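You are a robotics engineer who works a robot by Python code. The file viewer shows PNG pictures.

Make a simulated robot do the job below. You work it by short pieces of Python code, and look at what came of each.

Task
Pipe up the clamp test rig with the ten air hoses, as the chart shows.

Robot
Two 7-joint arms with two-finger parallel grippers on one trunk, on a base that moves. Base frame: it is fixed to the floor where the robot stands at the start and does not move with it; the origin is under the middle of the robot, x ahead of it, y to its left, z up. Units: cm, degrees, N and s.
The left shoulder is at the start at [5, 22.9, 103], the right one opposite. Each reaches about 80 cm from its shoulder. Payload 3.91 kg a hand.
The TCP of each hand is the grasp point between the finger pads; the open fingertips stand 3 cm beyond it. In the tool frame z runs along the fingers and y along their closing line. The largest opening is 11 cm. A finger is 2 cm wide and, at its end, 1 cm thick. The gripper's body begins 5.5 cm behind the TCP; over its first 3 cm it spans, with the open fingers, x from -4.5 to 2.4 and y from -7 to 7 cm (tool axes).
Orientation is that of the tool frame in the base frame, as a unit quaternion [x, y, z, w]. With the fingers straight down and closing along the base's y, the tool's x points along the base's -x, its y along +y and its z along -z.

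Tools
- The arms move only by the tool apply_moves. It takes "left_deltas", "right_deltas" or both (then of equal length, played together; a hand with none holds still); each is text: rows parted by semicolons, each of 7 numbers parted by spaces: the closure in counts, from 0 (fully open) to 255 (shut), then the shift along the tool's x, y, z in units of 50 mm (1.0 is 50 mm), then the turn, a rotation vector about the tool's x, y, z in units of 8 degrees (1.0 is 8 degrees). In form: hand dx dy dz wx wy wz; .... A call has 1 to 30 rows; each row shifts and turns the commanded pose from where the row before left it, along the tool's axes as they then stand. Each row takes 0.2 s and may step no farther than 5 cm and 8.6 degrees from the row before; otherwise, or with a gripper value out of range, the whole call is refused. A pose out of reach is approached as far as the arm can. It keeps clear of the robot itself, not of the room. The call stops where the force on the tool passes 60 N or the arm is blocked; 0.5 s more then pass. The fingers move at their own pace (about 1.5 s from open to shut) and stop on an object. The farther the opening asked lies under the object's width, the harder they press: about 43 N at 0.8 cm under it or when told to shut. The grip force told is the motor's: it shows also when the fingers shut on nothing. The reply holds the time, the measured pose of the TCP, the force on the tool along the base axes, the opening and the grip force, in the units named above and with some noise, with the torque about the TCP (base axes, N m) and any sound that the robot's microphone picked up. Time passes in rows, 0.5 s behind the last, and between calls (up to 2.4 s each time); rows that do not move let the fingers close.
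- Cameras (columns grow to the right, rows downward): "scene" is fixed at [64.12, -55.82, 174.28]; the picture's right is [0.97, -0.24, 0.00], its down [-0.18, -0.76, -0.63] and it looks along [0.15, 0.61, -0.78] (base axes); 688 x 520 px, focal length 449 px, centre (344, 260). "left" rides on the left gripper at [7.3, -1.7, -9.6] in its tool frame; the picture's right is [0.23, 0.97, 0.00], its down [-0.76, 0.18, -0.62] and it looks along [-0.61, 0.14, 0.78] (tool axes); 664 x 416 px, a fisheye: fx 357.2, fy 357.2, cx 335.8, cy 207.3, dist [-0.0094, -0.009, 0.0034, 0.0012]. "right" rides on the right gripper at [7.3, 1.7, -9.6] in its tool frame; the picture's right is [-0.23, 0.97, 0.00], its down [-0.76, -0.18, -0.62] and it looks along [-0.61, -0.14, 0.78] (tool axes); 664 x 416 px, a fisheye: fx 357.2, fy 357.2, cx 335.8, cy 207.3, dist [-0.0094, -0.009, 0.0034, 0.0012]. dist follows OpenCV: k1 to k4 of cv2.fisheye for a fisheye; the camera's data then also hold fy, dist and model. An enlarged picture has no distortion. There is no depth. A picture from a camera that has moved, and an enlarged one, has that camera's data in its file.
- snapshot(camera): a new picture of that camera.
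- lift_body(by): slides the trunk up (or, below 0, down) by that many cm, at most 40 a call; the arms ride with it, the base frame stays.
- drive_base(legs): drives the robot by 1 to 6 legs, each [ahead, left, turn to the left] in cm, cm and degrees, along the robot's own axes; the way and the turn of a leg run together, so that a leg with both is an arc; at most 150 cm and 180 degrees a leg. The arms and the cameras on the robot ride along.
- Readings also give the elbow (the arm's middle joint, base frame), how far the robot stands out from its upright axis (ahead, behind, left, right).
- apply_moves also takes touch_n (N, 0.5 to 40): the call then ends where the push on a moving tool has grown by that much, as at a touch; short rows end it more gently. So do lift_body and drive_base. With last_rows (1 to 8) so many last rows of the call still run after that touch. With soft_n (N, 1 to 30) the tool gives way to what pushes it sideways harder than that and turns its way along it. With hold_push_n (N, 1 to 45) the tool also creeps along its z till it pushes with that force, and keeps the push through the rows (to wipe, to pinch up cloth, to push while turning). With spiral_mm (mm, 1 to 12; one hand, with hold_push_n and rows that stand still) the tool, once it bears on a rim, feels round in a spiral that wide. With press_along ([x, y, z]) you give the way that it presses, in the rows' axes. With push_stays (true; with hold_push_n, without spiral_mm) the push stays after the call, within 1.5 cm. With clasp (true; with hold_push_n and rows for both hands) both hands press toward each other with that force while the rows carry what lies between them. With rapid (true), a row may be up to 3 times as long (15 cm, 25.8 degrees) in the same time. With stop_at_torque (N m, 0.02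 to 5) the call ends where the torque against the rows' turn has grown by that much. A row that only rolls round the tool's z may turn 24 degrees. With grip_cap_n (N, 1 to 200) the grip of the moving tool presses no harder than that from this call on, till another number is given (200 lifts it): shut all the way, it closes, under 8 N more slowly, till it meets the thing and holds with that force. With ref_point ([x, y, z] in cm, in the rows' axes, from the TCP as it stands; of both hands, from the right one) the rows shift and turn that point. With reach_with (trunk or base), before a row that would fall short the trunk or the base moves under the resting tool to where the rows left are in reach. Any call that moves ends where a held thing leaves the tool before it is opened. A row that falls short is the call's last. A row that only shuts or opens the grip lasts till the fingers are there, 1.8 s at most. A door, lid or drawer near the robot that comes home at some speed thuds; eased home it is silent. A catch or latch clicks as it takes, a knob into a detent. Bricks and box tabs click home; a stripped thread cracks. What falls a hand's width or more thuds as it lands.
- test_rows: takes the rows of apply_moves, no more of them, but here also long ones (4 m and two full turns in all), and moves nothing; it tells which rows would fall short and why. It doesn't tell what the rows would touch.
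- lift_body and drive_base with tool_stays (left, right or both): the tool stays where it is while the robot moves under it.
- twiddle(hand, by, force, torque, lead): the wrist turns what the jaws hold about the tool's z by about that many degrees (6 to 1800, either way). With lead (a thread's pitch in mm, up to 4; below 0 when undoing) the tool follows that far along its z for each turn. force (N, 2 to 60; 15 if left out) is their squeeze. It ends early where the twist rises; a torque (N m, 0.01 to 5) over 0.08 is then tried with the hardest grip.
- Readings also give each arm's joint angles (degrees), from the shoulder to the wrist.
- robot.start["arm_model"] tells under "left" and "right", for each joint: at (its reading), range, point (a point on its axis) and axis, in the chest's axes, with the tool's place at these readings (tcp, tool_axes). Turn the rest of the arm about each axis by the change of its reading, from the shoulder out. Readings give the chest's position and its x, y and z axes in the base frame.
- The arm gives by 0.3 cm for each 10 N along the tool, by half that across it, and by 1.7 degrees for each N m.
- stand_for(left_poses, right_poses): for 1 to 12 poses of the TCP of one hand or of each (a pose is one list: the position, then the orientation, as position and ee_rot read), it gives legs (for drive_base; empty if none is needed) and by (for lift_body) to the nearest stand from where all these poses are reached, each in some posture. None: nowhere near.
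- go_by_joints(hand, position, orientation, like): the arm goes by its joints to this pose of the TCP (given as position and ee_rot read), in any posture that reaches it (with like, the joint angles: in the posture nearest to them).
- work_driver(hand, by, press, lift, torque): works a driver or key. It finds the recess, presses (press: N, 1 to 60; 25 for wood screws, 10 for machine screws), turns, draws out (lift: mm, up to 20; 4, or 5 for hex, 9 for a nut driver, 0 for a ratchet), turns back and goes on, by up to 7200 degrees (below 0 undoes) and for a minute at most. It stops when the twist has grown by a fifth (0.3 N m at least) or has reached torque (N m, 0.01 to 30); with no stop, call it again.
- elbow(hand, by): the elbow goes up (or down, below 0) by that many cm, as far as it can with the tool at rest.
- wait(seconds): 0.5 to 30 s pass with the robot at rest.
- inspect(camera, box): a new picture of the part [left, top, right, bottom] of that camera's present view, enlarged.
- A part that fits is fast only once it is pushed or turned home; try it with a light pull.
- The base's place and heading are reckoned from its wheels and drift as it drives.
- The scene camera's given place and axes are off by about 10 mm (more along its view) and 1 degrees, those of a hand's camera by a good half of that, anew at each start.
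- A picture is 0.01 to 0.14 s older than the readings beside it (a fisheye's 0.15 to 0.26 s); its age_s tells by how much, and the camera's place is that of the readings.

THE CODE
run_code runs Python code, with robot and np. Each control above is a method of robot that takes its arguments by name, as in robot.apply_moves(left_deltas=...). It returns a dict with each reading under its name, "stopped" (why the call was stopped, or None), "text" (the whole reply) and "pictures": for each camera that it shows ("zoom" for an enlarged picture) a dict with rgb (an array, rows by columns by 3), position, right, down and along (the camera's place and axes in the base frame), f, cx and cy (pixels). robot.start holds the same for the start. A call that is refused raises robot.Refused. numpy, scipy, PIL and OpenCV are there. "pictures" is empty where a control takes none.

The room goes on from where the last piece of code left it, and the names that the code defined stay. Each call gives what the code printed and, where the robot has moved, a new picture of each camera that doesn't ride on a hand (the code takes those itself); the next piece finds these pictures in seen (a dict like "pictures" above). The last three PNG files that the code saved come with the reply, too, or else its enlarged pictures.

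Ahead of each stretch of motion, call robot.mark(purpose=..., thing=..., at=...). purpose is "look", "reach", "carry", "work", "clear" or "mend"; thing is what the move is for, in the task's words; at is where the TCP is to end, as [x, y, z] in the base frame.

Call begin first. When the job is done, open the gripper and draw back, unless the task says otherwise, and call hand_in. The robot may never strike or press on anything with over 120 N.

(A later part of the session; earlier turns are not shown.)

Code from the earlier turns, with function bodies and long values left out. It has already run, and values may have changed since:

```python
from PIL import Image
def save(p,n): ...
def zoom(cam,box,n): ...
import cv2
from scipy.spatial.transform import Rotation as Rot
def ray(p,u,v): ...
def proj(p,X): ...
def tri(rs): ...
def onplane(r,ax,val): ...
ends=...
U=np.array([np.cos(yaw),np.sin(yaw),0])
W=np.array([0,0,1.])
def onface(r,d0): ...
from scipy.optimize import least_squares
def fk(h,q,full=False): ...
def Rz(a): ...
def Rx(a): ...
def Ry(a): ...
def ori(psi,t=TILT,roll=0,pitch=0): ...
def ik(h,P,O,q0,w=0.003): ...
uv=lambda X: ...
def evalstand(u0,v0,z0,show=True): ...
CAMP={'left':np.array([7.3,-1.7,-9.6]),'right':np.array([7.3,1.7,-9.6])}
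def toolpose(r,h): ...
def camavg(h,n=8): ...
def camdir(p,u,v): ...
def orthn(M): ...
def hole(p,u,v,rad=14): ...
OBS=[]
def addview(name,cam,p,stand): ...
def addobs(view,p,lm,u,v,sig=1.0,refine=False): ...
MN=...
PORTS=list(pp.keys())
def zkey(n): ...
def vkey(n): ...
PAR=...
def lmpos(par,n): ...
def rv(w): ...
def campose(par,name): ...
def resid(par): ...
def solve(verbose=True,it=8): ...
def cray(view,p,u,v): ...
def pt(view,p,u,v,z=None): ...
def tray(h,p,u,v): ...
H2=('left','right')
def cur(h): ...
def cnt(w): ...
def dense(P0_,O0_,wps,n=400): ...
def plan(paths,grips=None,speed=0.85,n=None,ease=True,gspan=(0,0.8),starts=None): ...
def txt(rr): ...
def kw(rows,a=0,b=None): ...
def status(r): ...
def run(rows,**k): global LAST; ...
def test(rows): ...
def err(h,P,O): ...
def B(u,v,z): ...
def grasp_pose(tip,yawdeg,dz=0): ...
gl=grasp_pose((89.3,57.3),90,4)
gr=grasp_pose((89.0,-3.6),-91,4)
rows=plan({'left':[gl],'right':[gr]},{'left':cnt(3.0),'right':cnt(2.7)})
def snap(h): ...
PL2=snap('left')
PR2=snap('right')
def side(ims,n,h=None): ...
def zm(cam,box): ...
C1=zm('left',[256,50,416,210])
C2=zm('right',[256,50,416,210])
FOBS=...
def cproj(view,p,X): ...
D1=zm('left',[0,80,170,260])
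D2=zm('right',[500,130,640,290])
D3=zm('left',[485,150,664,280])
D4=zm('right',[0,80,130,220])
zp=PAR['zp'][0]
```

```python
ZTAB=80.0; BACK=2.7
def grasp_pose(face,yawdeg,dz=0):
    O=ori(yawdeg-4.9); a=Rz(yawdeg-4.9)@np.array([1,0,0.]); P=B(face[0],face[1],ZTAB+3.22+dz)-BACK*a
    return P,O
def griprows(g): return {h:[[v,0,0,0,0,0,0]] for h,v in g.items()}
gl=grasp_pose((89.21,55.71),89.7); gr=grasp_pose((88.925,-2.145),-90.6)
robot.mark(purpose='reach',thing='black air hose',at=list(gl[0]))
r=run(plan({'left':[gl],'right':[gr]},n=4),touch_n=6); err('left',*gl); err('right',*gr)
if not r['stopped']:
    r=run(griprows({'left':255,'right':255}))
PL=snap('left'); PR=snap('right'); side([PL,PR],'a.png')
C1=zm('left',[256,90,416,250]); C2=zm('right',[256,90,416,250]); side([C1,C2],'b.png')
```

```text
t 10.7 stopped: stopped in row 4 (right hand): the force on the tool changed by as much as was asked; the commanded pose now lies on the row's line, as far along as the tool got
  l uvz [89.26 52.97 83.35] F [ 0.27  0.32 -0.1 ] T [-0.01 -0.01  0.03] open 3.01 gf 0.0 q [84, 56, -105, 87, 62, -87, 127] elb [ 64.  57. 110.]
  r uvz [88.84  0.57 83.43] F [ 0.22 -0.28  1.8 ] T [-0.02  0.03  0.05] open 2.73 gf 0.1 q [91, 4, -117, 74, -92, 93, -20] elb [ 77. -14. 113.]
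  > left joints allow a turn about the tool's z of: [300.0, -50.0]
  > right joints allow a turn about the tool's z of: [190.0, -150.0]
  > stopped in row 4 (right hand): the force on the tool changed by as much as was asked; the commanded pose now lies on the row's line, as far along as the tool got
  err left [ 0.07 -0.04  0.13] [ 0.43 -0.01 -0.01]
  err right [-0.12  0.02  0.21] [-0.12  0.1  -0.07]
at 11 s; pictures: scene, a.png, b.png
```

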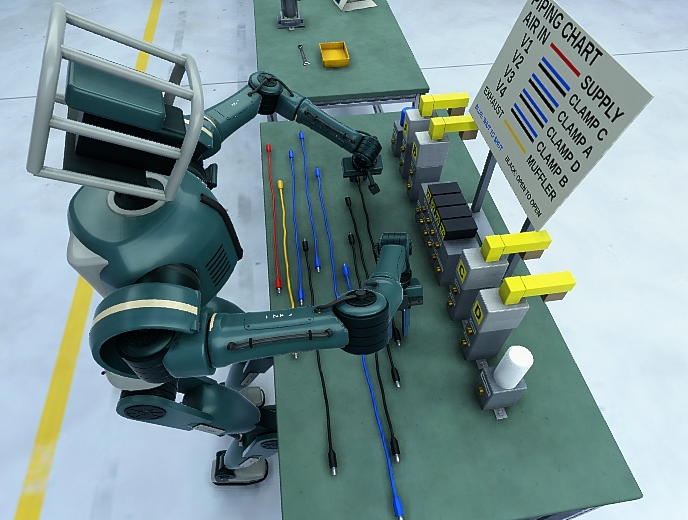

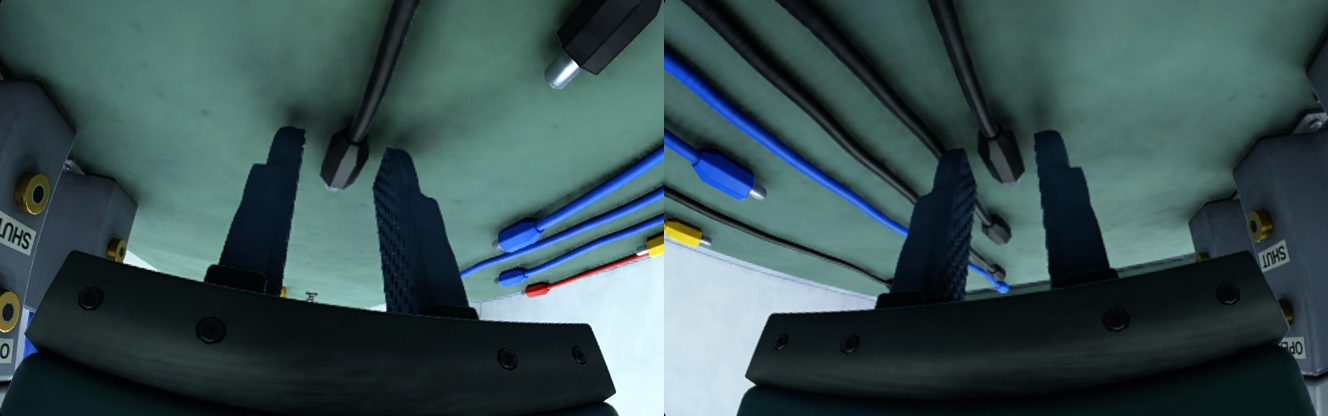

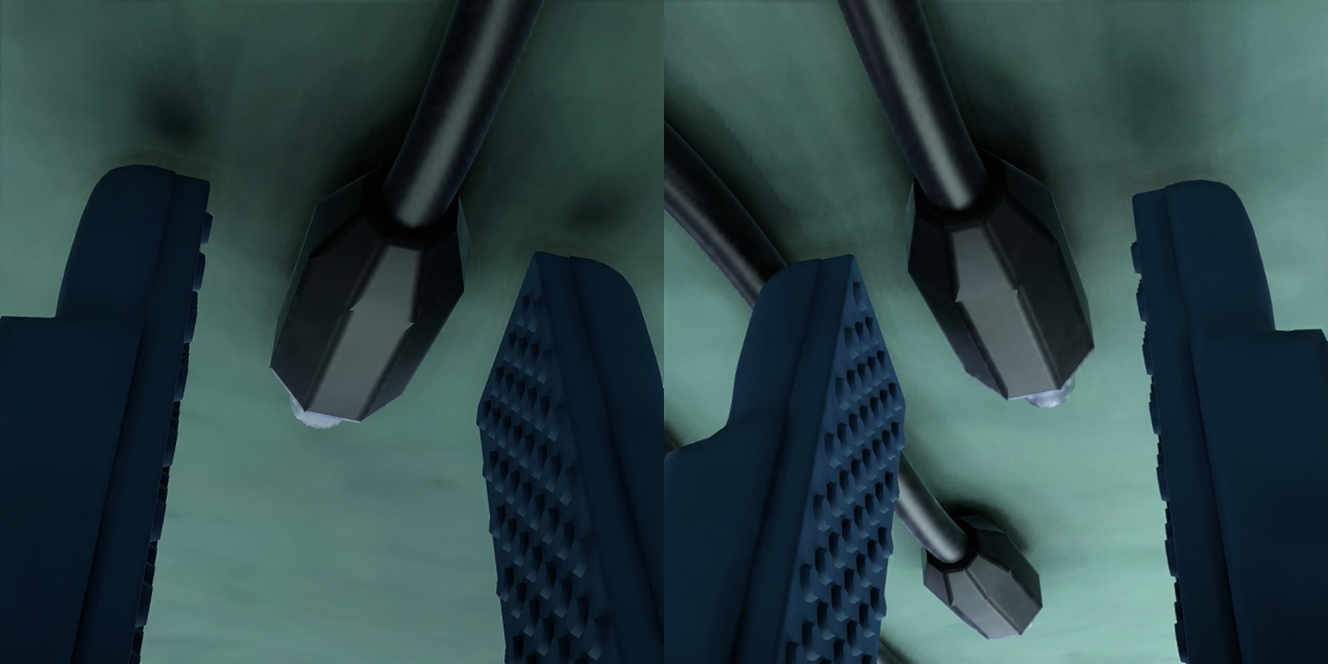

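```python
addview('L3','left',PL,1); addview('R3','right',PR,1)
C1a=dict(C1); 
o1=dict(f=None)
# earlier zooms had box [256,50,416,210]
def zmodel(p,box):
    z=zm(p,box); return {k:v for k,v in z.items() if k!='rgb'}
E1=zmodel('left',[256,50,416,210]); E2=zmodel('right',[256,50,416,210])
for h,w0,E,w1,C,q0,q1 in (('left','L2',E1,'L3',C1,[(361,283),(410,294),(413,144),(465,160)],[(305,411),(360,422),(353,308),(412,324)]),('right','R2',E2,'R3',C2,[(309,308),(357,299),(260,184),(313,172)],[(343,399),(397,389),(294,302),(352,288)])):
    P,O=cur(h)
    for a,b in zip(q0,q1):
        X,e=tri([cray(w0,E,*a),cray(w1,C,*b)]); print(h,uv(X),np.round(e[0],3),O.T@(X-P),'plane',pt(w1,C,*b,z=zp+0.74))
print([pt('R3',C2,*q,z=80.35) for q in [(0,148),(60,220),(108,280),(250,480),(290,550)]])
```

```text
left [89.57 55.51 81.67] 0.031 [-1.34 -0.29  2.74] plane [89.56 55.84 81.51]
left [88.98 55.51 81.67] 0.033 [-1.34  0.29  2.73] plane [88.96 55.85 81.51]
left [89.54 53.15 81.68] 0.031 [ 0.69 -0.27  1.54] plane [89.53 53.44 81.51]
left [88.99 53.17 81.7 ] 0.034 [0.66 0.28 1.52] plane [88.96 53.52 81.51]
right [88.44 -2.69 81.1 ] 0.081 [-1.65 -0.35  3.66] plane [88.51 -1.79 81.51]
right [89.06 -2.81 81.04] 0.079 [-1.72  0.27  3.76] plane [89.11 -1.8  81.51]
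right [88.48 -0.22 81.11] 0.081 [ 0.48 -0.34  2.4 ] plane [88.54  0.5  81.51]
right [89.06 -0.35 81.02] 0.09 [0.42 0.24 2.55] plane [89.11  0.54 81.51]
[array([86.39,  2.16, 80.35]), array([86.42,  0.9 , 80.35]), array([86.43, -0.33, 80.35]), array([86.25, -6.4 , 80.35]), array([86.  , -9.7 , 80.35])]
at 11 s; pictures: 075_zoom.png, 076_zoom.png
```

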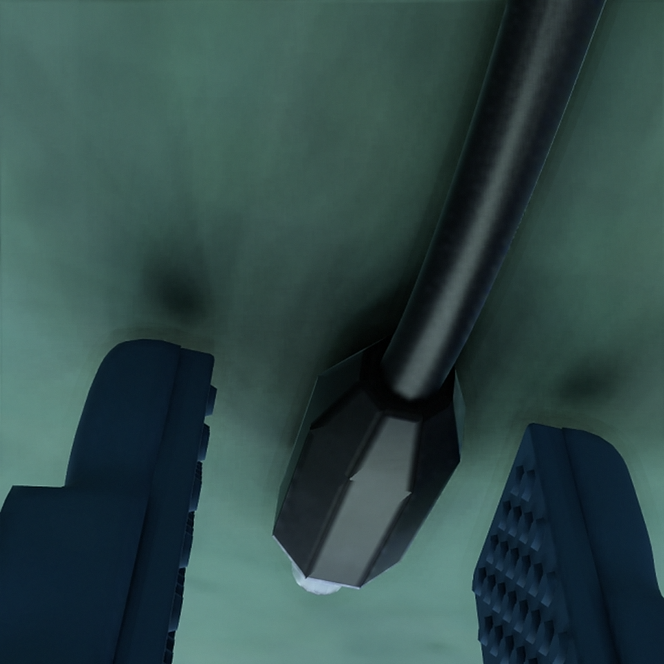

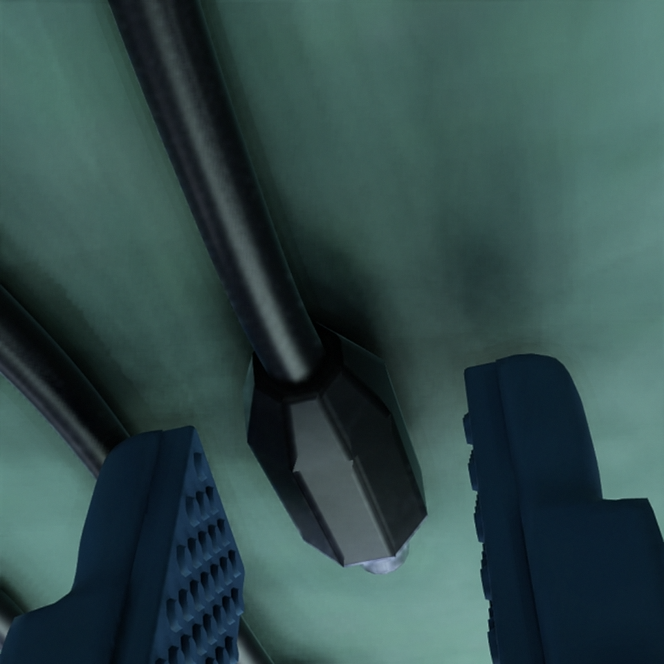

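```python
def shift_rows(h,dW,g):
    P,O=cur(h); return [g]+list(O.T@np.array(dW,float)/5)+[0,0,0]
rows={'left':[[cnt(2.1),0,0,0,0,0,0],shift_rows('left',[0,0,-0.05],cnt(2.1)),[255,0,0,0,0,0,0]],'right':[[cnt(2.1),0,0,0,0,0,0],shift_rows('right',B(0,-0.1,-0.3),cnt(2.1)),[255,0,0,0,0,0,0]]}
r=run(rows)
C1=zm('left',[256,90,416,250]); C2=zm('right',[256,90,416,250]); side([C1,C2],'b.png')
```

```text
t 11.8 stopped: None
  l uvz [89.24 53.05 83.34] F [ 0.13  0.81 -0.5 ] T [-0.02  0.02  0.01] open 1.34 gf 43.1 q [83, 56, -105, 88, 62, -87, 128] elb [ 64.  57. 110.]
  r uvz [88.76  0.49 83.22] F [ 0.72 -0.24  0.9 ] T [ 0.03 -0.03 -0.02] open 1.35 gf 43.4 q [91, 4, -117, 74, -92, 92, -20] elb [ 76. -14. 112.]
  > left joints allow a turn about the tool's z of: [300.0, -50.0]
  > right joints allow a turn about the tool's z of: [190.0, -150.0]
at 12 s; pictures: scene, b.png
```

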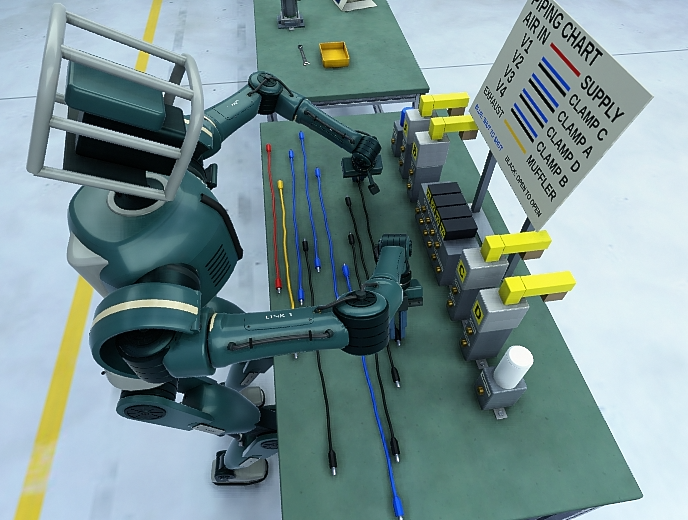

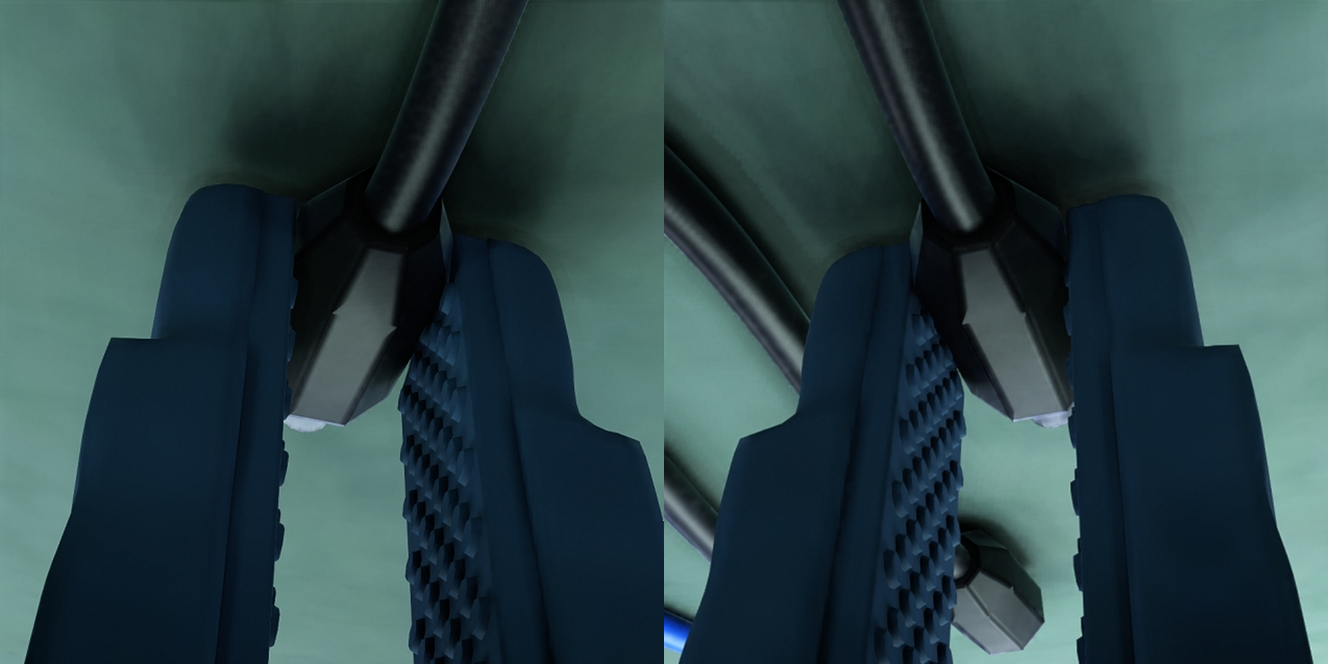

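```python
O0=ori(0)
def tip_tool(fwd,down): return O0.T@np.array([fwd,0,-down])
TIP={'left':tip_tool(4.05,2.53),'right':tip_tool(4.05,2.47)}
def port(n): return lmpos(PAR,n)
def pyaw(): return PAR['yaw'][0]
def ins_pose(h,n,gap,roll=0,lat=0,up=0,pitch=0):
    O=ori(pyaw(),roll=roll,pitch=pitch); X=port(n)+Rz(pyaw())@np.array([-gap,lat,up]); return X-O@TIP[h],O
def blend(a,b,s):
    return a[0]+(b[0]-a[0])*s, Rot.from_rotvec(s*Rot.from_matrix(b[1]@a[1].T).as_rotvec()).as_matrix()@a[1]
def carry_path(h,goal,ztop=96,ss=(0.08,0.5,0.9)):
    a=cur(h); w=[]
    for s,z in zip(ss,(a[0][2]+6,ztop,None)):
        P,O=blend(a,goal,s); P=P.copy(); P[2]=z if z else goal[0][2]+min(3.5,0.6*(ztop-goal[0][2])); w.append((P,O))
    return w+[goal]
gl=ins_pose('left','V1_open',2.5,lat=-0.5); gr=ins_pose('right','C_open',2.5,lat=0.5)
rows=plan({'left':carry_path('left',gl),'right':carry_path('right',gr)},speed=0.8)
t=test(rows)
if 'every row' in t['text']:
    robot.mark(purpose='carry',thing='black air hose',at=list(gl[0]))
    r=run(rows); err('left',*gl); err('right',*gr)
    PL=snap('left'); PR=snap('right'); side([PL,PR],'a.png')
    C1=zm('left',[256,90,416,250]); C2=zm('right',[256,90,416,250]); side([C1,C2],'b.png')
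```

```text
18 rows: every row is in reach
t 15.9 stopped: None
  l uvz [95.5  29.76 87.2 ] F [-0.78 -0.27 -0.4 ] T [ 0.   -0.03  0.02] open 1.34 gf 42.8 q [88, 46, -105, 102, 57, -60, 68] elb [ 69.  53. 112.]
  r uvz [95.55  4.12 92.32] F [ 0.03 -0.4   0.1 ] T [-0.02 -0.01  0.01] open 1.35 gf 43.1 q [103, 18, -114, 94, -111, 63, -95] elb [ 75. -22. 119.]
  > left joints allow a turn about the tool's z of: [260.0, -190.0]
  > right joints allow a turn about the tool's z of: [300.0, -80.0]
  err left [-0.07 -0.13  0.16] [-0.15  0.31 -0.06]
  err right [0.12 0.   0.04] [-0.03 -0.3  -0.39]
at 16 s; pictures: scene, a.png, b.png
```

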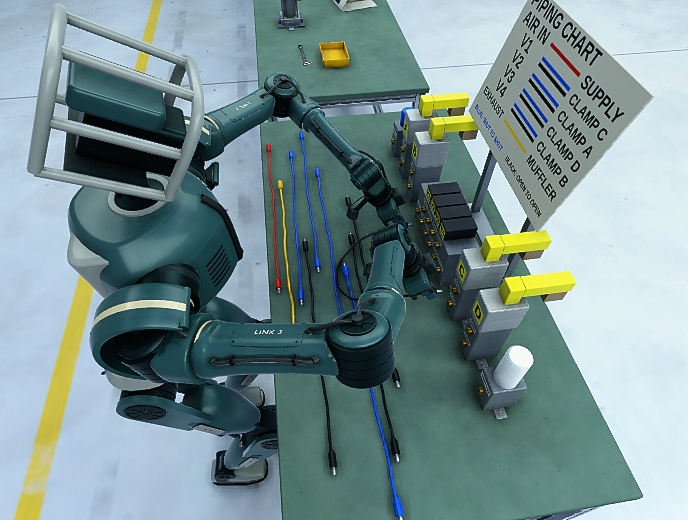

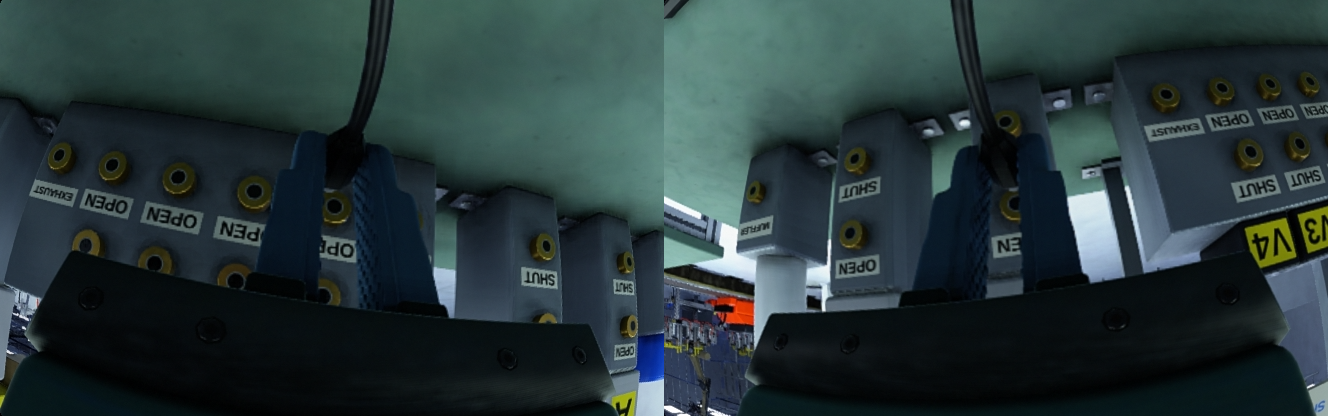

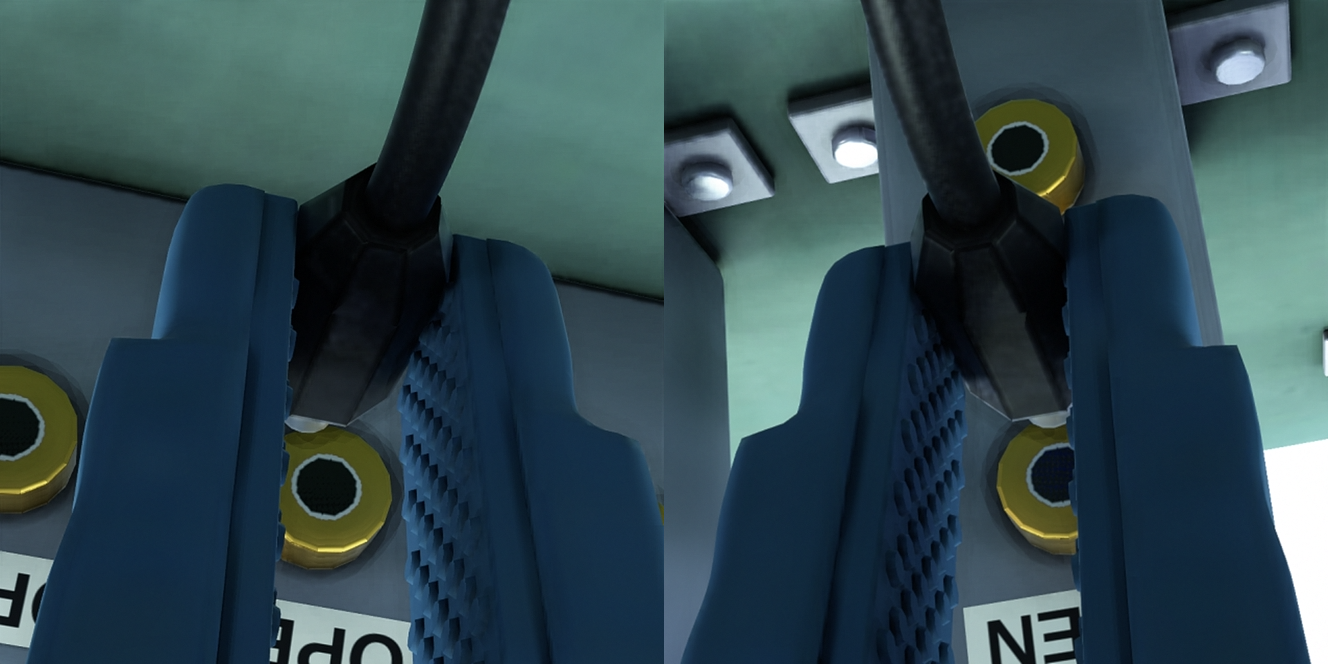

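```python
def find_hole(z,view,n,tol=0.6):
    X=port(n); c=cproj(view,z,X); Vv=Rz(pyaw())@np.array([0,1,0.])
    a=cproj(view,z,X+0.36*Vv)-c; b=cproj(view,z,X+0.36*W)-c; A=np.array([a,b]).T; area=np.pi*abs(np.linalg.det(A))
    Sz=200; sc=0.012  # rectified patch, cm per px
    Mx=np.c_[A*sc/0.36, c-(A*sc/0.36)@np.array([Sz/2,Sz/2])]
    im=cv2.warpAffine(np.asarray(z['rgb']).astype(np.uint8),Mx,(Sz,Sz),flags=cv2.INTER_LINEAR|cv2.WARP_INVERSE_MAP).astype(np.float32)
    g=cv2.GaussianBlur(im[:,:,2],(0,0),1.0); yel=(im[:,:,0]-im[:,:,2])
    yy,xx=np.mgrid[-45:46,-45:46]; rr=np.hypot(xx,yy)*sc
    ring=((rr>0.365)&(rr<0.41)).astype(np.float32); inn=((rr>0.24)&(rr<0.33)).astype(np.float32); out=((rr>0.45)&(rr<0.53)).astype(np.float32)
    k=ring/ring.sum()-0.5*inn/inn.sum()-0.5*out/out.sum()
    s=cv2.filter2D(g,-1,k)+0.5*cv2.filter2D(yel,-1,out/out.sum()-inn/inn.sum())
    m=int(tol/sc); s2=s[100-m:100+m,100-m:100+m]; j,i=np.unravel_index(s2.argmax(),s2.shape); ce=np.array([i+100-m,j+100-m],float)
    pts=[]
    for t in np.arange(0,360,7.5):
        d=np.array([np.cos(np.radians(t)),np.sin(np.radians(t))]); rs=np.arange(0.26,0.56,0.004); q=ce[None]+rs[:,None]*d/sc
        gv=cv2.remap(g,q[:,0].astype(np.float32)[None],q[:,1].astype(np.float32)[None],cv2.INTER_LINEAR)[0]
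        yv=cv2.remap(yel,q[:,0].astype(np.float32)[None],q[:,1].astype(np.float32)[None],cv2.INTER_LINEAR)[0]
        ii=gv[10:50].argmax()+10
        if gv[ii]-gv[:8].mean()>12 and gv[ii]-gv[-10:].mean()>10 and yv[-12:].mean()>12:
            w=np.clip(gv-(gv[ii]+max(gv[:8].mean(),gv[-10:].mean()))/2,0,None); pts.append(ce+d*(w@rs/w.sum())/sc)
    if len(pts)<22: return None,len(pts),im
    pts=np.array(pts); fit=least_squares(lambda x:np.linalg.norm(pts-x[:2],axis=1)-x[2],np.r_[ce,32],loss='soft_l1',f_scale=0.7)
    return Mx@np.r_[fit.x[:2],1],(len(pts),round(fit.x[2]*sc,3),((fit.x[:2]-100)*sc).round(2)),im
def see_ports(h,view,names=None,maxd=30,tol=0.6,add=True,verbose=True):
    p=snap(h); addview(view,h,p,STAND); got=[]; pats=[]
    pos,M=campose(PAR,view)
    for n in names or PORTS:
        X=port(n); d=np.linalg.norm(X-pos)
        if d>maxd or (X-pos)@M[:,2]<0 or ((X-pos)@U)/d<0.5: continue
        c=cproj(view,p,X); hw=max(20,357*1.5/d)
        if not(12<c[0]<652 and 12<c[1]<320): continue
        z=zm(h,[max(c[0]-hw,0),max(c[1]-hw,0),min(c[0]+hw,664),min(c[1]+hw,416)])
        q,info,im=find_hole(z,view,n,tol)
        if q is not None:
            if verbose: print(view,n,info)
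            got.append(n); pats.append(im)
            if add: OBS.append((view,n,camdir(z,q[0]+.5,q[1]+.5),max(0.0008,0.015/d)*(1 if info[0]>38 else 2)))
    return p,got,pats
STAND=1
p,g1,pa=see_ports('left','L4'); p,g2,pb=see_ports('right','R4')
side(pa,'a.png'); side(pb,'b.png')
f=solve(2); print(PAR['n_L4'],PAR['n_R4'])
```

```text
L4 B_shut (43, np.float64(0.432), array([ 0.14, -0.05]))
L4 V1_shut (22, np.float64(0.438), array([ 0.06, -0.01]))
L4 V2_shut (27, np.float64(0.434), array([ 0.02, -0.01]))
L4 V3_shut (34, np.float64(0.438), array([ 0.01, -0.01]))
L4 V4_shut (35, np.float64(0.436), array([-0.02, -0.  ]))
L4 V1_open (48, np.float64(0.433), array([ 0.06, -0.04]))
L4 V2_open (48, np.float64(0.433), array([ 0.03, -0.04]))
L4 V3_open (47, np.float64(0.433), array([ 0.  , -0.04]))
L4 V4_open (48, np.float64(0.433), array([-0.02, -0.04]))
L4 exh (47, np.float64(0.433), array([-0.04, -0.03]))
R4 V3_shut (42, np.float64(0.432), array([ 0.28, -0.26]))
R4 V4_shut (42, np.float64(0.432), array([ 0.21, -0.25]))
R4 V2_open (43, np.float64(0.432), array([ 0.33, -0.33]))
R4 V3_open (47, np.float64(0.433), array([ 0.26, -0.32]))
R4 V4_open (42, np.float64(0.431), array([ 0.2 , -0.32]))
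R4 exh (48, np.float64(0.434), array([ 0.12, -0.31]))
R4 C_open (30, np.float64(0.427), array([-0.02, -0.22]))
R4 C_shut (38, np.float64(0.431), array([-0.02, -0.29]))
R4 D_open (48, np.float64(0.433), array([-0.19, -0.21]))
R4 D_shut (48, np.float64(0.433), array([-0.19, -0.27]))
rms 0.45820593550484595
e_left [-0.07 -0.17  0.58 -0.08 -0.53 -0.24] +- [0.03 0.06 0.06 0.12 0.1  0.06]
e_right [ 0.09 -0.27 -0.16 -0.74 -1.03 -0.34] +- [0.03 0.06 0.06 0.12 0.1  0.07]
e_scene [-0.68  1.09  0.84 -0.17  0.45 -0.04] +- [0.44 0.33 0.27 0.15 0.21 0.24]
yaw [-5.23] +- [0.08]
u [101.87] +- [0.07]
zl [84.42] +- [0.08]
zhm [89.11] +- [0.08]
zhc [89.72] +- [0.08]
zp [80.68] +- [0.09]
fing [1.   2.99 0.1 ] +- [0.01 0.08 0.01]
v_airin [66.64] +- [0.22]
v_A [55.61] +- [0.16]
v_B [45.12] +- [0.15]
v_supply [35.03] +- [0.14]
v_V1 [30.94] +- [0.14]
v_V2 [26.75] +- [0.14]
v_V3 [22.56] +- [0.14]
v_V4 [18.36] +- [0.14]
v_exh [14.27] +- [0.14]
v_C [4.18] +- [0.14]
v_D [-6.3] +- [0.15]
v_muf [-17.26] +- [0.17]
s_0 [ 0.07 -0.01  0.26] +- [0.18 0.33 0.25]
[-0.   -0.03 -0.03  0.01  0.01 -0.02] [ 0.14 -0.01  0.07  0.04 -0.05 -0.03]
at 16 s; pictures: a.png, b.png
```

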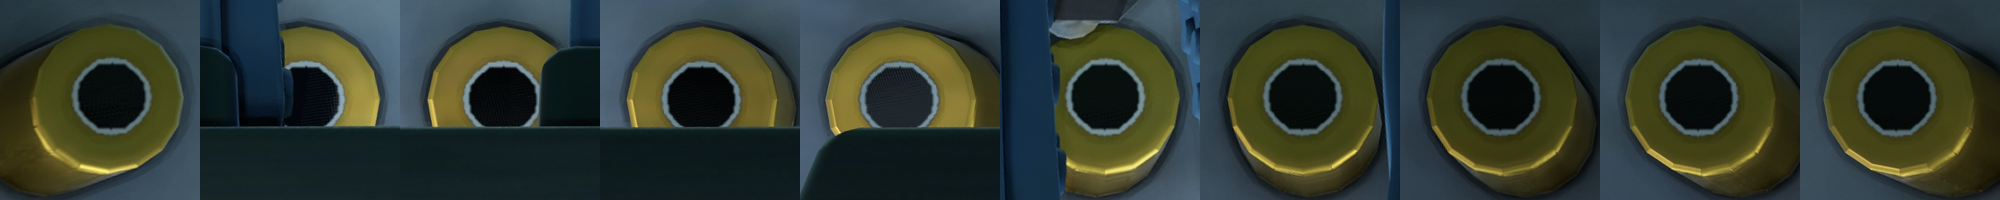

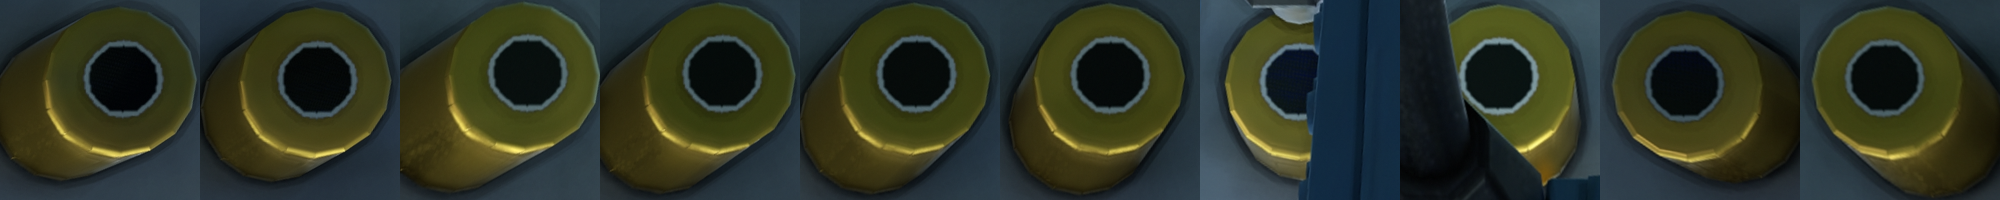

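```python
def tproj(h,p,X):
    e=PAR['e_'+h]; c=(MN[h]@rv(e[3:])).T@(np.array(X)-CAMP[h]-MN[h]@e[:3]); return np.array([p['cx']+p['f']*c[0]/c[2],p['cy']+p['f']*c[1]/c[2]])-0.5
RP=0.725; HW=0.3; LH=2.4; LS=1.35
def plugframe(x):  # x: fwd,down of the front face's centre, pitch (tip down +), lateral
    return O0.T@np.array([x[0],x[3] if len(x)>3 else 0,-x[1]]), O0.T@Ry(x[2])
def corners(x):
    c,Rm=plugframe(x); return [c+Rm@np.array(q) for q in [(0,-HW,RP),(0,HW,RP),(-LH,-HW,RP),(-LH,HW,RP)]]
def fitplug(h,p,qs,prior=(2.7,2.5,0,0),sg=(.3,.15,1.0,.02)):
    f=lambda x:np.r_[np.concatenate([tproj(h,p,X)-q for X,q in zip(corners(x),qs)])/1.2,(x-np.array(prior))/np.array(sg)]
    s=least_squares(f,np.array(prior,float)); print(h,s.x,s.fun); return s.x
def drawplug(h,p,x,sc=1):
    im=np.asarray(p['rgb']).astype(np.uint8).copy(); c,Rm=plugframe(x)
    T=lambda q:tuple(int(round(a*16)) for a in tproj(h,p,c+Rm@np.array(q)))
    oc=[(RP/np.cos(np.pi/8)*np.sin(a),RP/np.cos(np.pi/8)*np.cos(a)) for a in np.radians(np.arange(-112.5,113,45))]
    for i,(y,z) in enumerate(oc):
        cv2.line(im,T((0,y,z)),T((-LH,y,z)),(255,80,80),1,cv2.LINE_AA,4)
        if i: cv2.line(im,T((0,y,z)),T((0,)+oc[i-1]),(255,80,80),1,cv2.LINE_AA,4)
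    for a in np.radians(np.arange(-90,91,15)): cv2.circle(im,T((LS-0.1,0.33*np.sin(a),0.33*np.cos(a))),16,(0,255,0),-1,cv2.LINE_AA,4)
    return im
ql=[(290,415),(345,425),(337,314),(395,329)]; qr=[(351,421),(405,411),(301,323),(358,310)]
xl=fitplug('left',C1,ql); xr=fitplug('right',C2,qr)
fitplug('left',C1,ql,sg=(3,3,10,.02)); fitplug('right',C2,qr,sg=(3,3,10,.02))
a=drawplug('left',C1,xl)[160:500,200:500]; b=drawplug('right',C2,xr)[160:500,180:480]
side([cv2.resize(a,None,fx=2,fy=2),cv2.resize(b,None,fx=2,fy=2)],'a.png')
```

```text
left [2.92 2.67 0.89 0.01] [ 0.69  0.05  0.37  0.49 -3.    0.62  1.83 -1.08  0.74  1.11  0.89  0.51]
right [ 2.67  2.56 -0.48 -0.  ] [-0.74 -0.05 -1.42  0.2  -0.99 -0.46  2.88  0.35 -0.1   0.4  -0.48 -0.08]
left [2.98 2.69 0.86 0.02] [ 0.83 -0.12  0.32  0.28 -3.    0.76  1.57 -0.99  0.09  0.06  0.09  0.87]
right [ 2.7   2.57 -0.59 -0.01] [-0.7   0.   -1.46  0.27 -0.88 -0.55  2.87  0.28 -0.    0.02 -0.06 -0.27]
at 16 s; pictures: a.png
```

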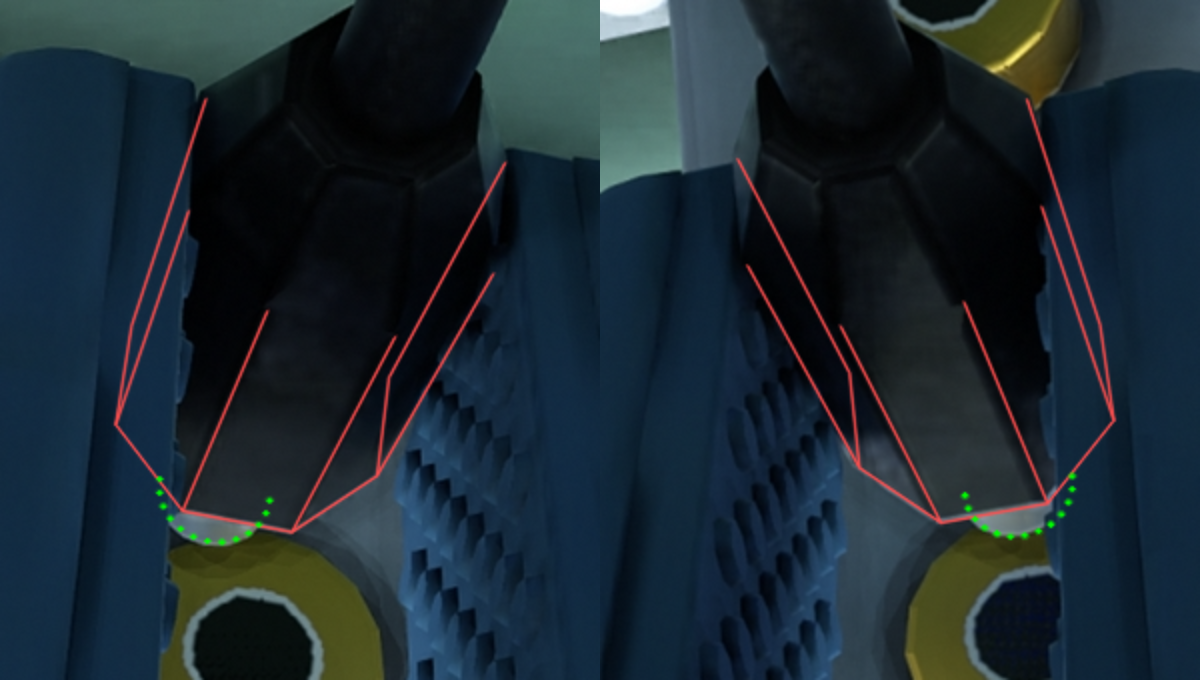

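```python
def truepose(h,view):
    pos,M=campose(PAR,view); e=PAR['e_'+h]; O=M@(MN[h]@rv(e[3:])).T; return pos-O@(CAMP[h]+MN[h]@e[:3]),O
def settip(h,x):
    c,Rm=plugframe(x); TIP[h]=c+Rm@np.array([LS,0,0])
settip('left',xl); settip('right',xr)
tp={'left':truepose('left','L4'),'right':truepose('right','R4')}
for h in H2: err(h,*tp[h])
gl=ins_pose('left','V1_open',0.4); gr=ins_pose('right','C_open',0.4)
robot.mark(purpose='carry',thing='black air hose',at=list(gl[0]))
r=run(plan({'left':[gl],'right':[gr]},n=4,starts=tp))
def tipoff(h,n,pose=None):
    P,O=pose or cur(h); return Rz(pyaw()).T@(P+O@TIP[h]-port(n))
p,g1,pa=see_ports('left','L5',verbose=False); p,g2,pb=see_ports('right','R5',verbose=False); f=solve(False)
print(g1,g2)
print('tip off',tipoff('left','V1_open',truepose('left','L5')),tipoff('right','C_open',truepose('right','R5')),tipoff('left','V1_open'),tipoff('right','C_open'))
C1=zm('left',[286,130,386,230]); C2=zm('right',[286,130,386,230]); side([C1,C2],'b.png')
```

```text
err left [-0.23  0.03  0.17] [-0.11  0.03  0.03]
  err right [-0.11  0.13  0.1 ] [-0.12 -0.09  0.05]
t 17.1 stopped: None
  l uvz [97.25 30.48 87.12] F [-0.06 -0.51  0.1 ] T [-0.01 -0.02  0.03] open 1.34 gf 43.4 q [88, 46, -104, 98, 58, -59, 65] elb [ 69.  53. 112.]
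  r uvz [97.24  3.58 92.2 ] F [ 0.11 -0.09 -0.2 ] T [-0.03 -0.    0.01] open 1.35 gf 42.9 q [102, 18, -114, 91, -110, 62, -99] elb [ 75. -22. 119.]
  > left joints allow a turn about the tool's z of: [250.0, -190.0]
  > right joints allow a turn about the tool's z of: [310.0, -70.0]
['B_shut', 'V2_shut', 'V3_shut', 'V4_shut', 'V2_open', 'V3_open', 'V4_open', 'exh'] ['V3_shut', 'V4_shut', 'V3_open', 'V4_open', 'exh', 'C_shut', 'D_open', 'D_shut']
tip off [-0.45  0.04 -0.07] [-0.49 -0.01 -0.08] [-0.49  0.13 -0.  ] [-0.61 -0.02 -0.09]
at 17 s; pictures: scene, b.png
```

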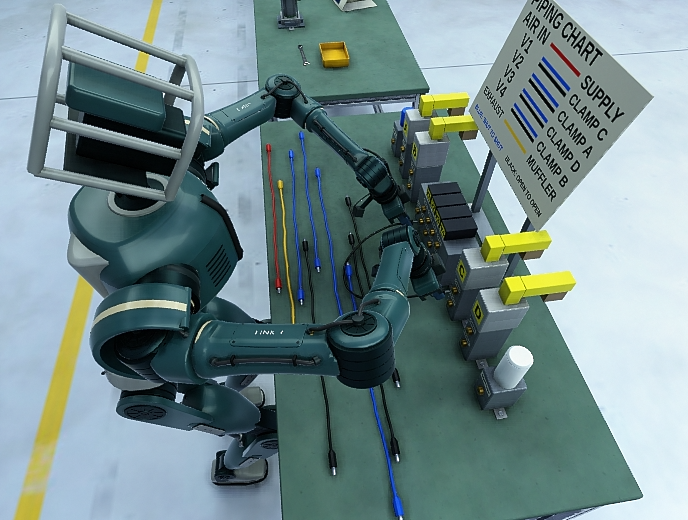

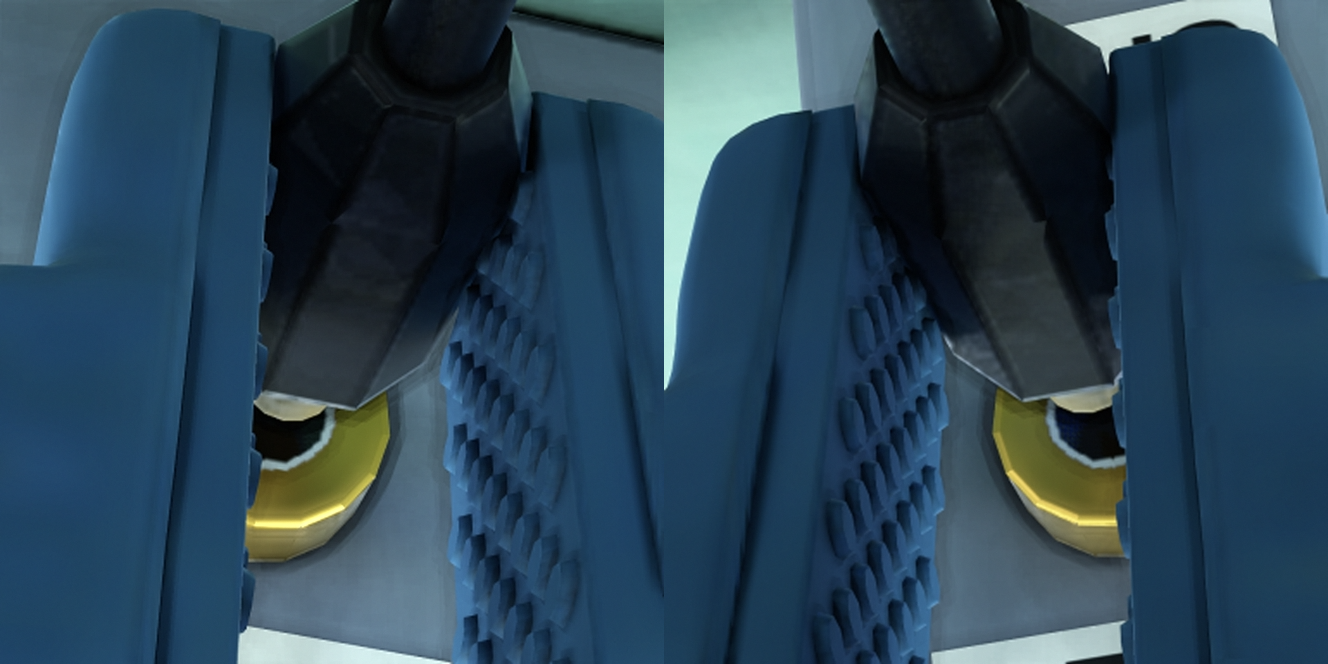

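```python
def axrows(h,steps,g=255):
    P,O=cur(h); return [[g]+list(O.T@Rz(pyaw())@np.array(s,float)/5)+[0,0,0] for s in steps]
robot.mark(purpose='work',thing='black air hose into V1 OPEN',at=list(ins_pose('left','V1_open',-1.35)[0]))
r=run({'left':axrows('left',[(0.3,-0.04,0.07),(0.4,0,0),(0.4,0,0),(0.3,0,0),(0.3,0,0),(0.2,0,0)])},touch_n=12)
print(tipoff('left','V1_open'))
C1=zm('left',[286,130,386,230]); side([C1],'b.png')
```

```text
t 18.6 stopped: None
  l uvz [98.63 30.45 87.1 ] F [-10.58   1.7   -0.7 ] T [ 0.01  0.22 -0.02] open 1.34 gf 43.5 q [88, 43, -103, 94, 61, -58, 62] elb [ 70.  52. 111.]
  r uvz [97.23  3.6  92.37] F [0.17 0.42 0.1 ] T [ 0.   -0.01 -0.02] open 1.35 gf 43.4 q [102, 18, -114, 91, -110, 62, -99] elb [ 75. -22. 119.]
  > left joints allow a turn about the tool's z of: [250.0, -120.0]
[ 0.85  0.11 -0.08]
at 19 s; pictures: scene, b.png
```

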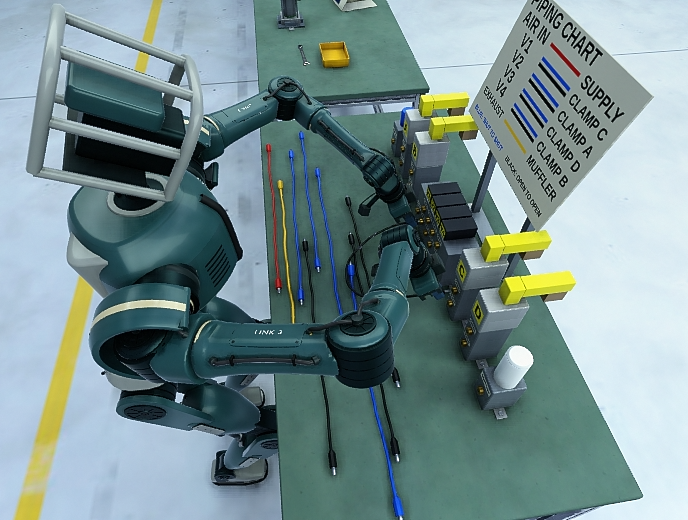

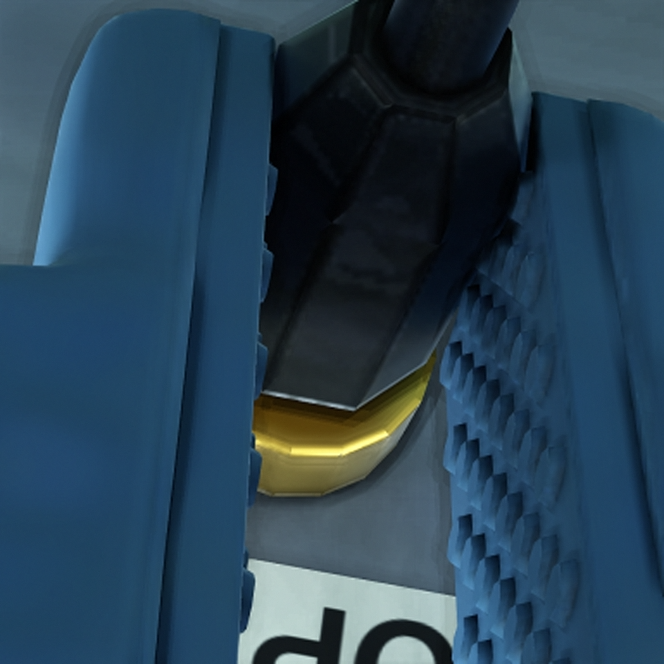

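```python
r=run({'left':axrows('left',[(0.25,0,0)]*4)},touch_n=18)
print(tipoff('left','V1_open'))
p,g1,pa=see_ports('left','L6',verbose=False); f=solve(False); print(tipoff('left','V1_open',truepose('left','L6')))
C1=zm('left',[286,130,386,230]); side([C1],'b.png')
```

```text
t 19.7 stopped: None
  l uvz [99.2  30.37 87.13] F [-23.66   3.19   1.5 ] T [0.07 0.4  0.06] open 1.34 gf 42.8 q [87, 42, -103, 92, 62, -58, 60] elb [ 70.  51. 111.]
  r uvz [97.03  3.68 92.4 ] F [ 0.61 -0.05  0.5 ] T [0.02 0.03 0.  ] open 1.35 gf 43.1 q [102, 18, -114, 91, -110, 62, -99] elb [ 75. -22. 118.]
  > left joints allow a turn about the tool's z of: [240.0, -120.0]
  > heard: snap
[ 1.4   0.06 -0.08]
[ 1.48  0.02 -0.09]
at 20 s; pictures: scene, b.png
```

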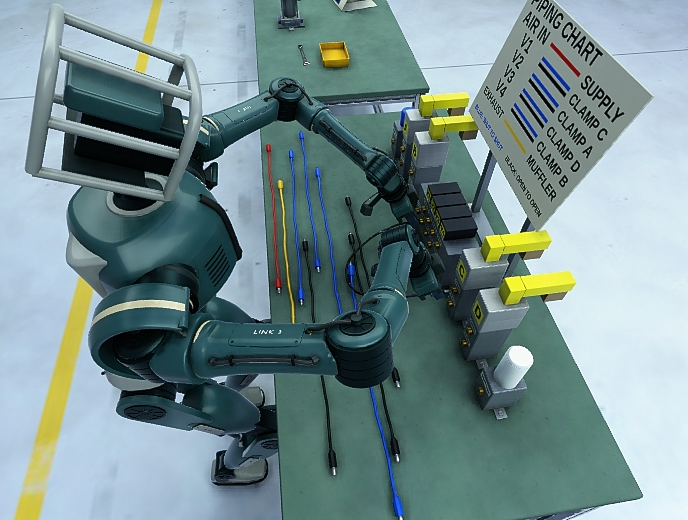

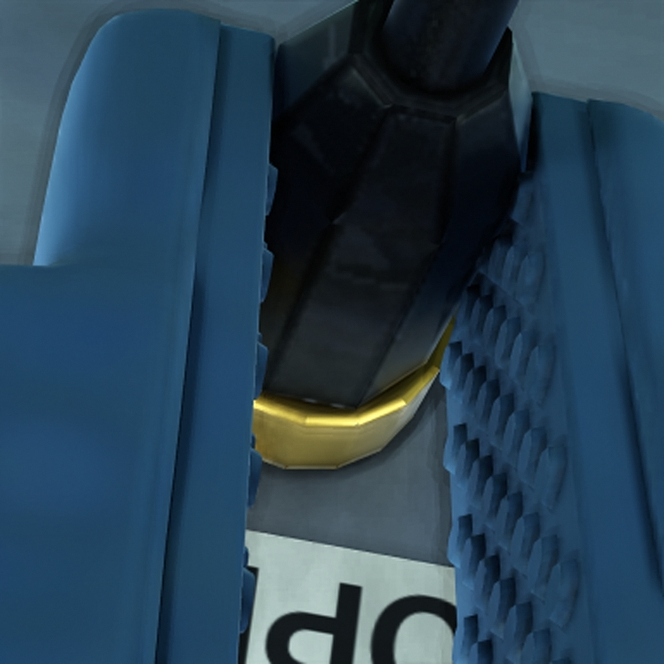

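```python
r=run({'left':axrows('left',[(-0.5,0,0),(-0.5,0,0),(-0.35,0,0)])})
print(tipoff('left','V1_open'))
robot.mark(purpose='work',thing='black air hose into clamp C OPEN',at=list(ins_pose('right','C_open',-1.35)[0]))
r=run({'right':axrows('right',[(0.35,0.0,0.08),(0.45,0,0),(0.5,0,0),(0.5,0,0),(0.45,0,0),(0.4,0,0),(0.3,0,0)])},touch_n=28)
print(tipoff('right','C_open'))
C1=zm('left',[286,130,386,230]); C2=zm('right',[286,130,386,230]); side([C1,C2],'b.png')
```

```text
t 20.6 stopped: None
  l uvz [99.06 30.41 87.12] F [ 7.12  0.11 -3.3 ] T [ 0.03 -0.05  0.01] open 1.34 gf 43.5 q [87, 43, -103, 94, 59, -58, 62] elb [ 69.  52. 111.]
  r uvz [97.39  3.64 92.3 ] F [-0.19 -0.12  0.6 ] T [ 0.01  0.01 -0.01] open 1.35 gf 42.4 q [102, 18, -114, 91, -110, 62, -99] elb [ 75. -22. 118.]
  > left joints allow a turn about the tool's z of: [250.0, -120.0]
[1.3  0.07 0.01]
t 22.3 stopped: None
  l uvz [98.97 30.59 87.07] F [10.22 -0.93 -7.7 ] T [-0.    0.02 -0.04] open 1.34 gf 43.3 q [87, 43, -103, 93, 59, -58, 62] elb [ 69.  52. 111.]
  r uvz [99.22  3.78 92.33] F [-25.52  -3.19   1.1 ] T [-0.1   0.39 -0.11] open 1.35 gf 43.0 q [101, 16, -113, 84, -106, 62, -105] elb [ 76. -21. 118.]
  > right joints allow a turn about the tool's z of: [310.0, -70.0]
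  > heard: snap
[ 1.3   0.16 -0.03]
at 22 s; pictures: scene, b.png
```

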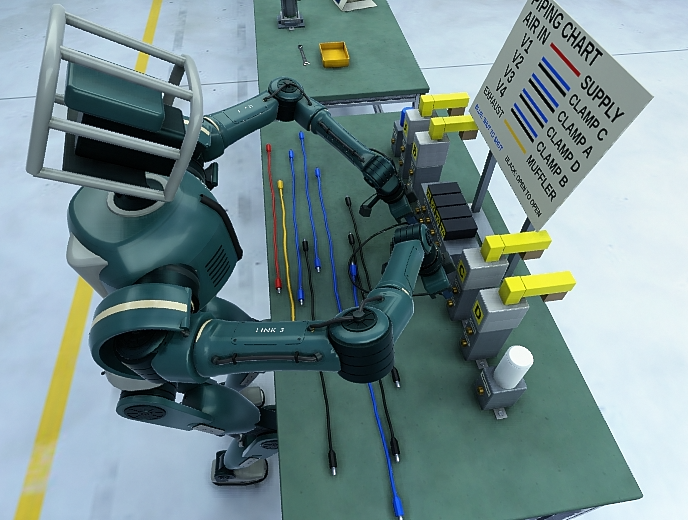

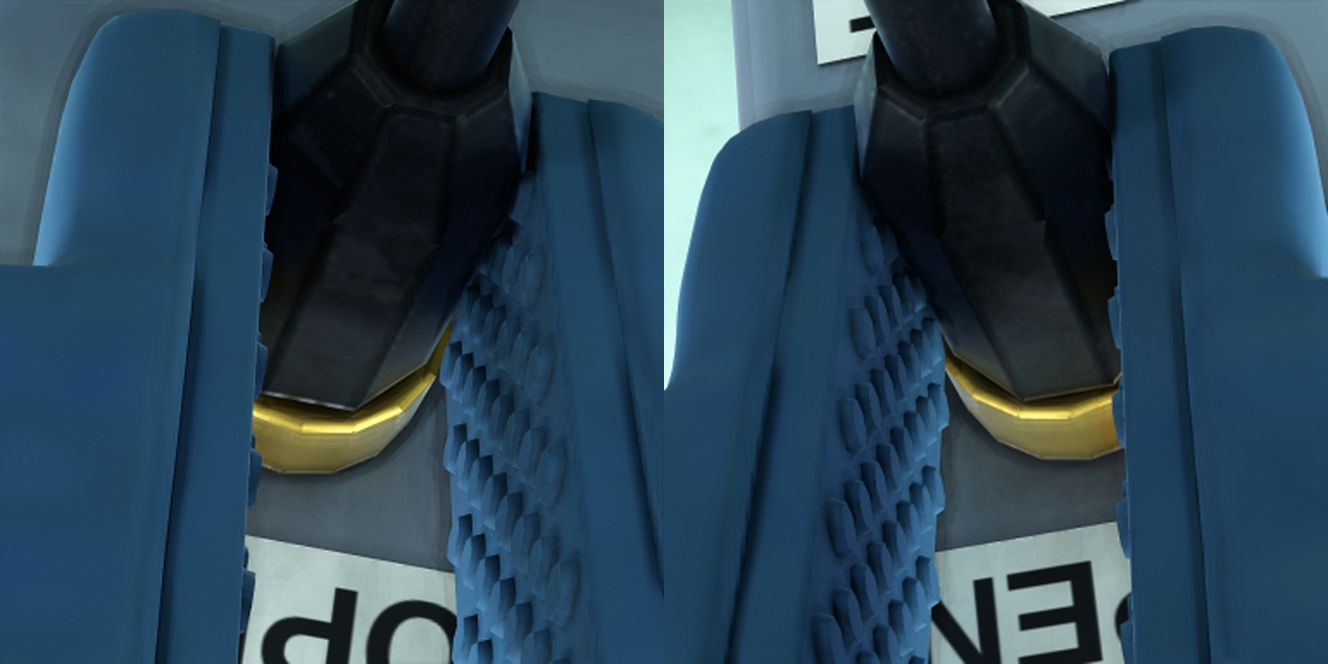

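```python
r=run({'right':axrows('right',[(-0.5,0,0),(-0.5,0,0),(-0.35,0,0)]),'left':axrows('left',[(0.1,0,0.03),(0.1,0,0.03),(0.05,0,0)])})
print(tipoff('right','C_open'))
Z=zm('scene',[300,190,470,340]); save(Z,'a.png')
```

```text
t 23.2 stopped: None
  l uvz [98.99 30.59 87.11] F [-1.29 -0.21 -2.6 ] T [-0.04  0.15  0.01] open 1.34 gf 42.8 q [87, 43, -103, 94, 60, -58, 61] elb [ 70.  52. 112.]
  r uvz [99.2   3.67 92.31] F [ 5.86 -0.4  -1.8 ] T [-0.03 -0.07 -0.01] open 1.35 gf 42.7 q [101, 17, -113, 86, -109, 61, -102] elb [ 76. -21. 118.]
  > left joints allow a turn about the tool's z of: [250.0, -120.0]
  > right joints allow a turn about the tool's z of: [310.0, -70.0]
[1.35 0.06 0.05]
at 23 s; pictures: scene, a.png
```

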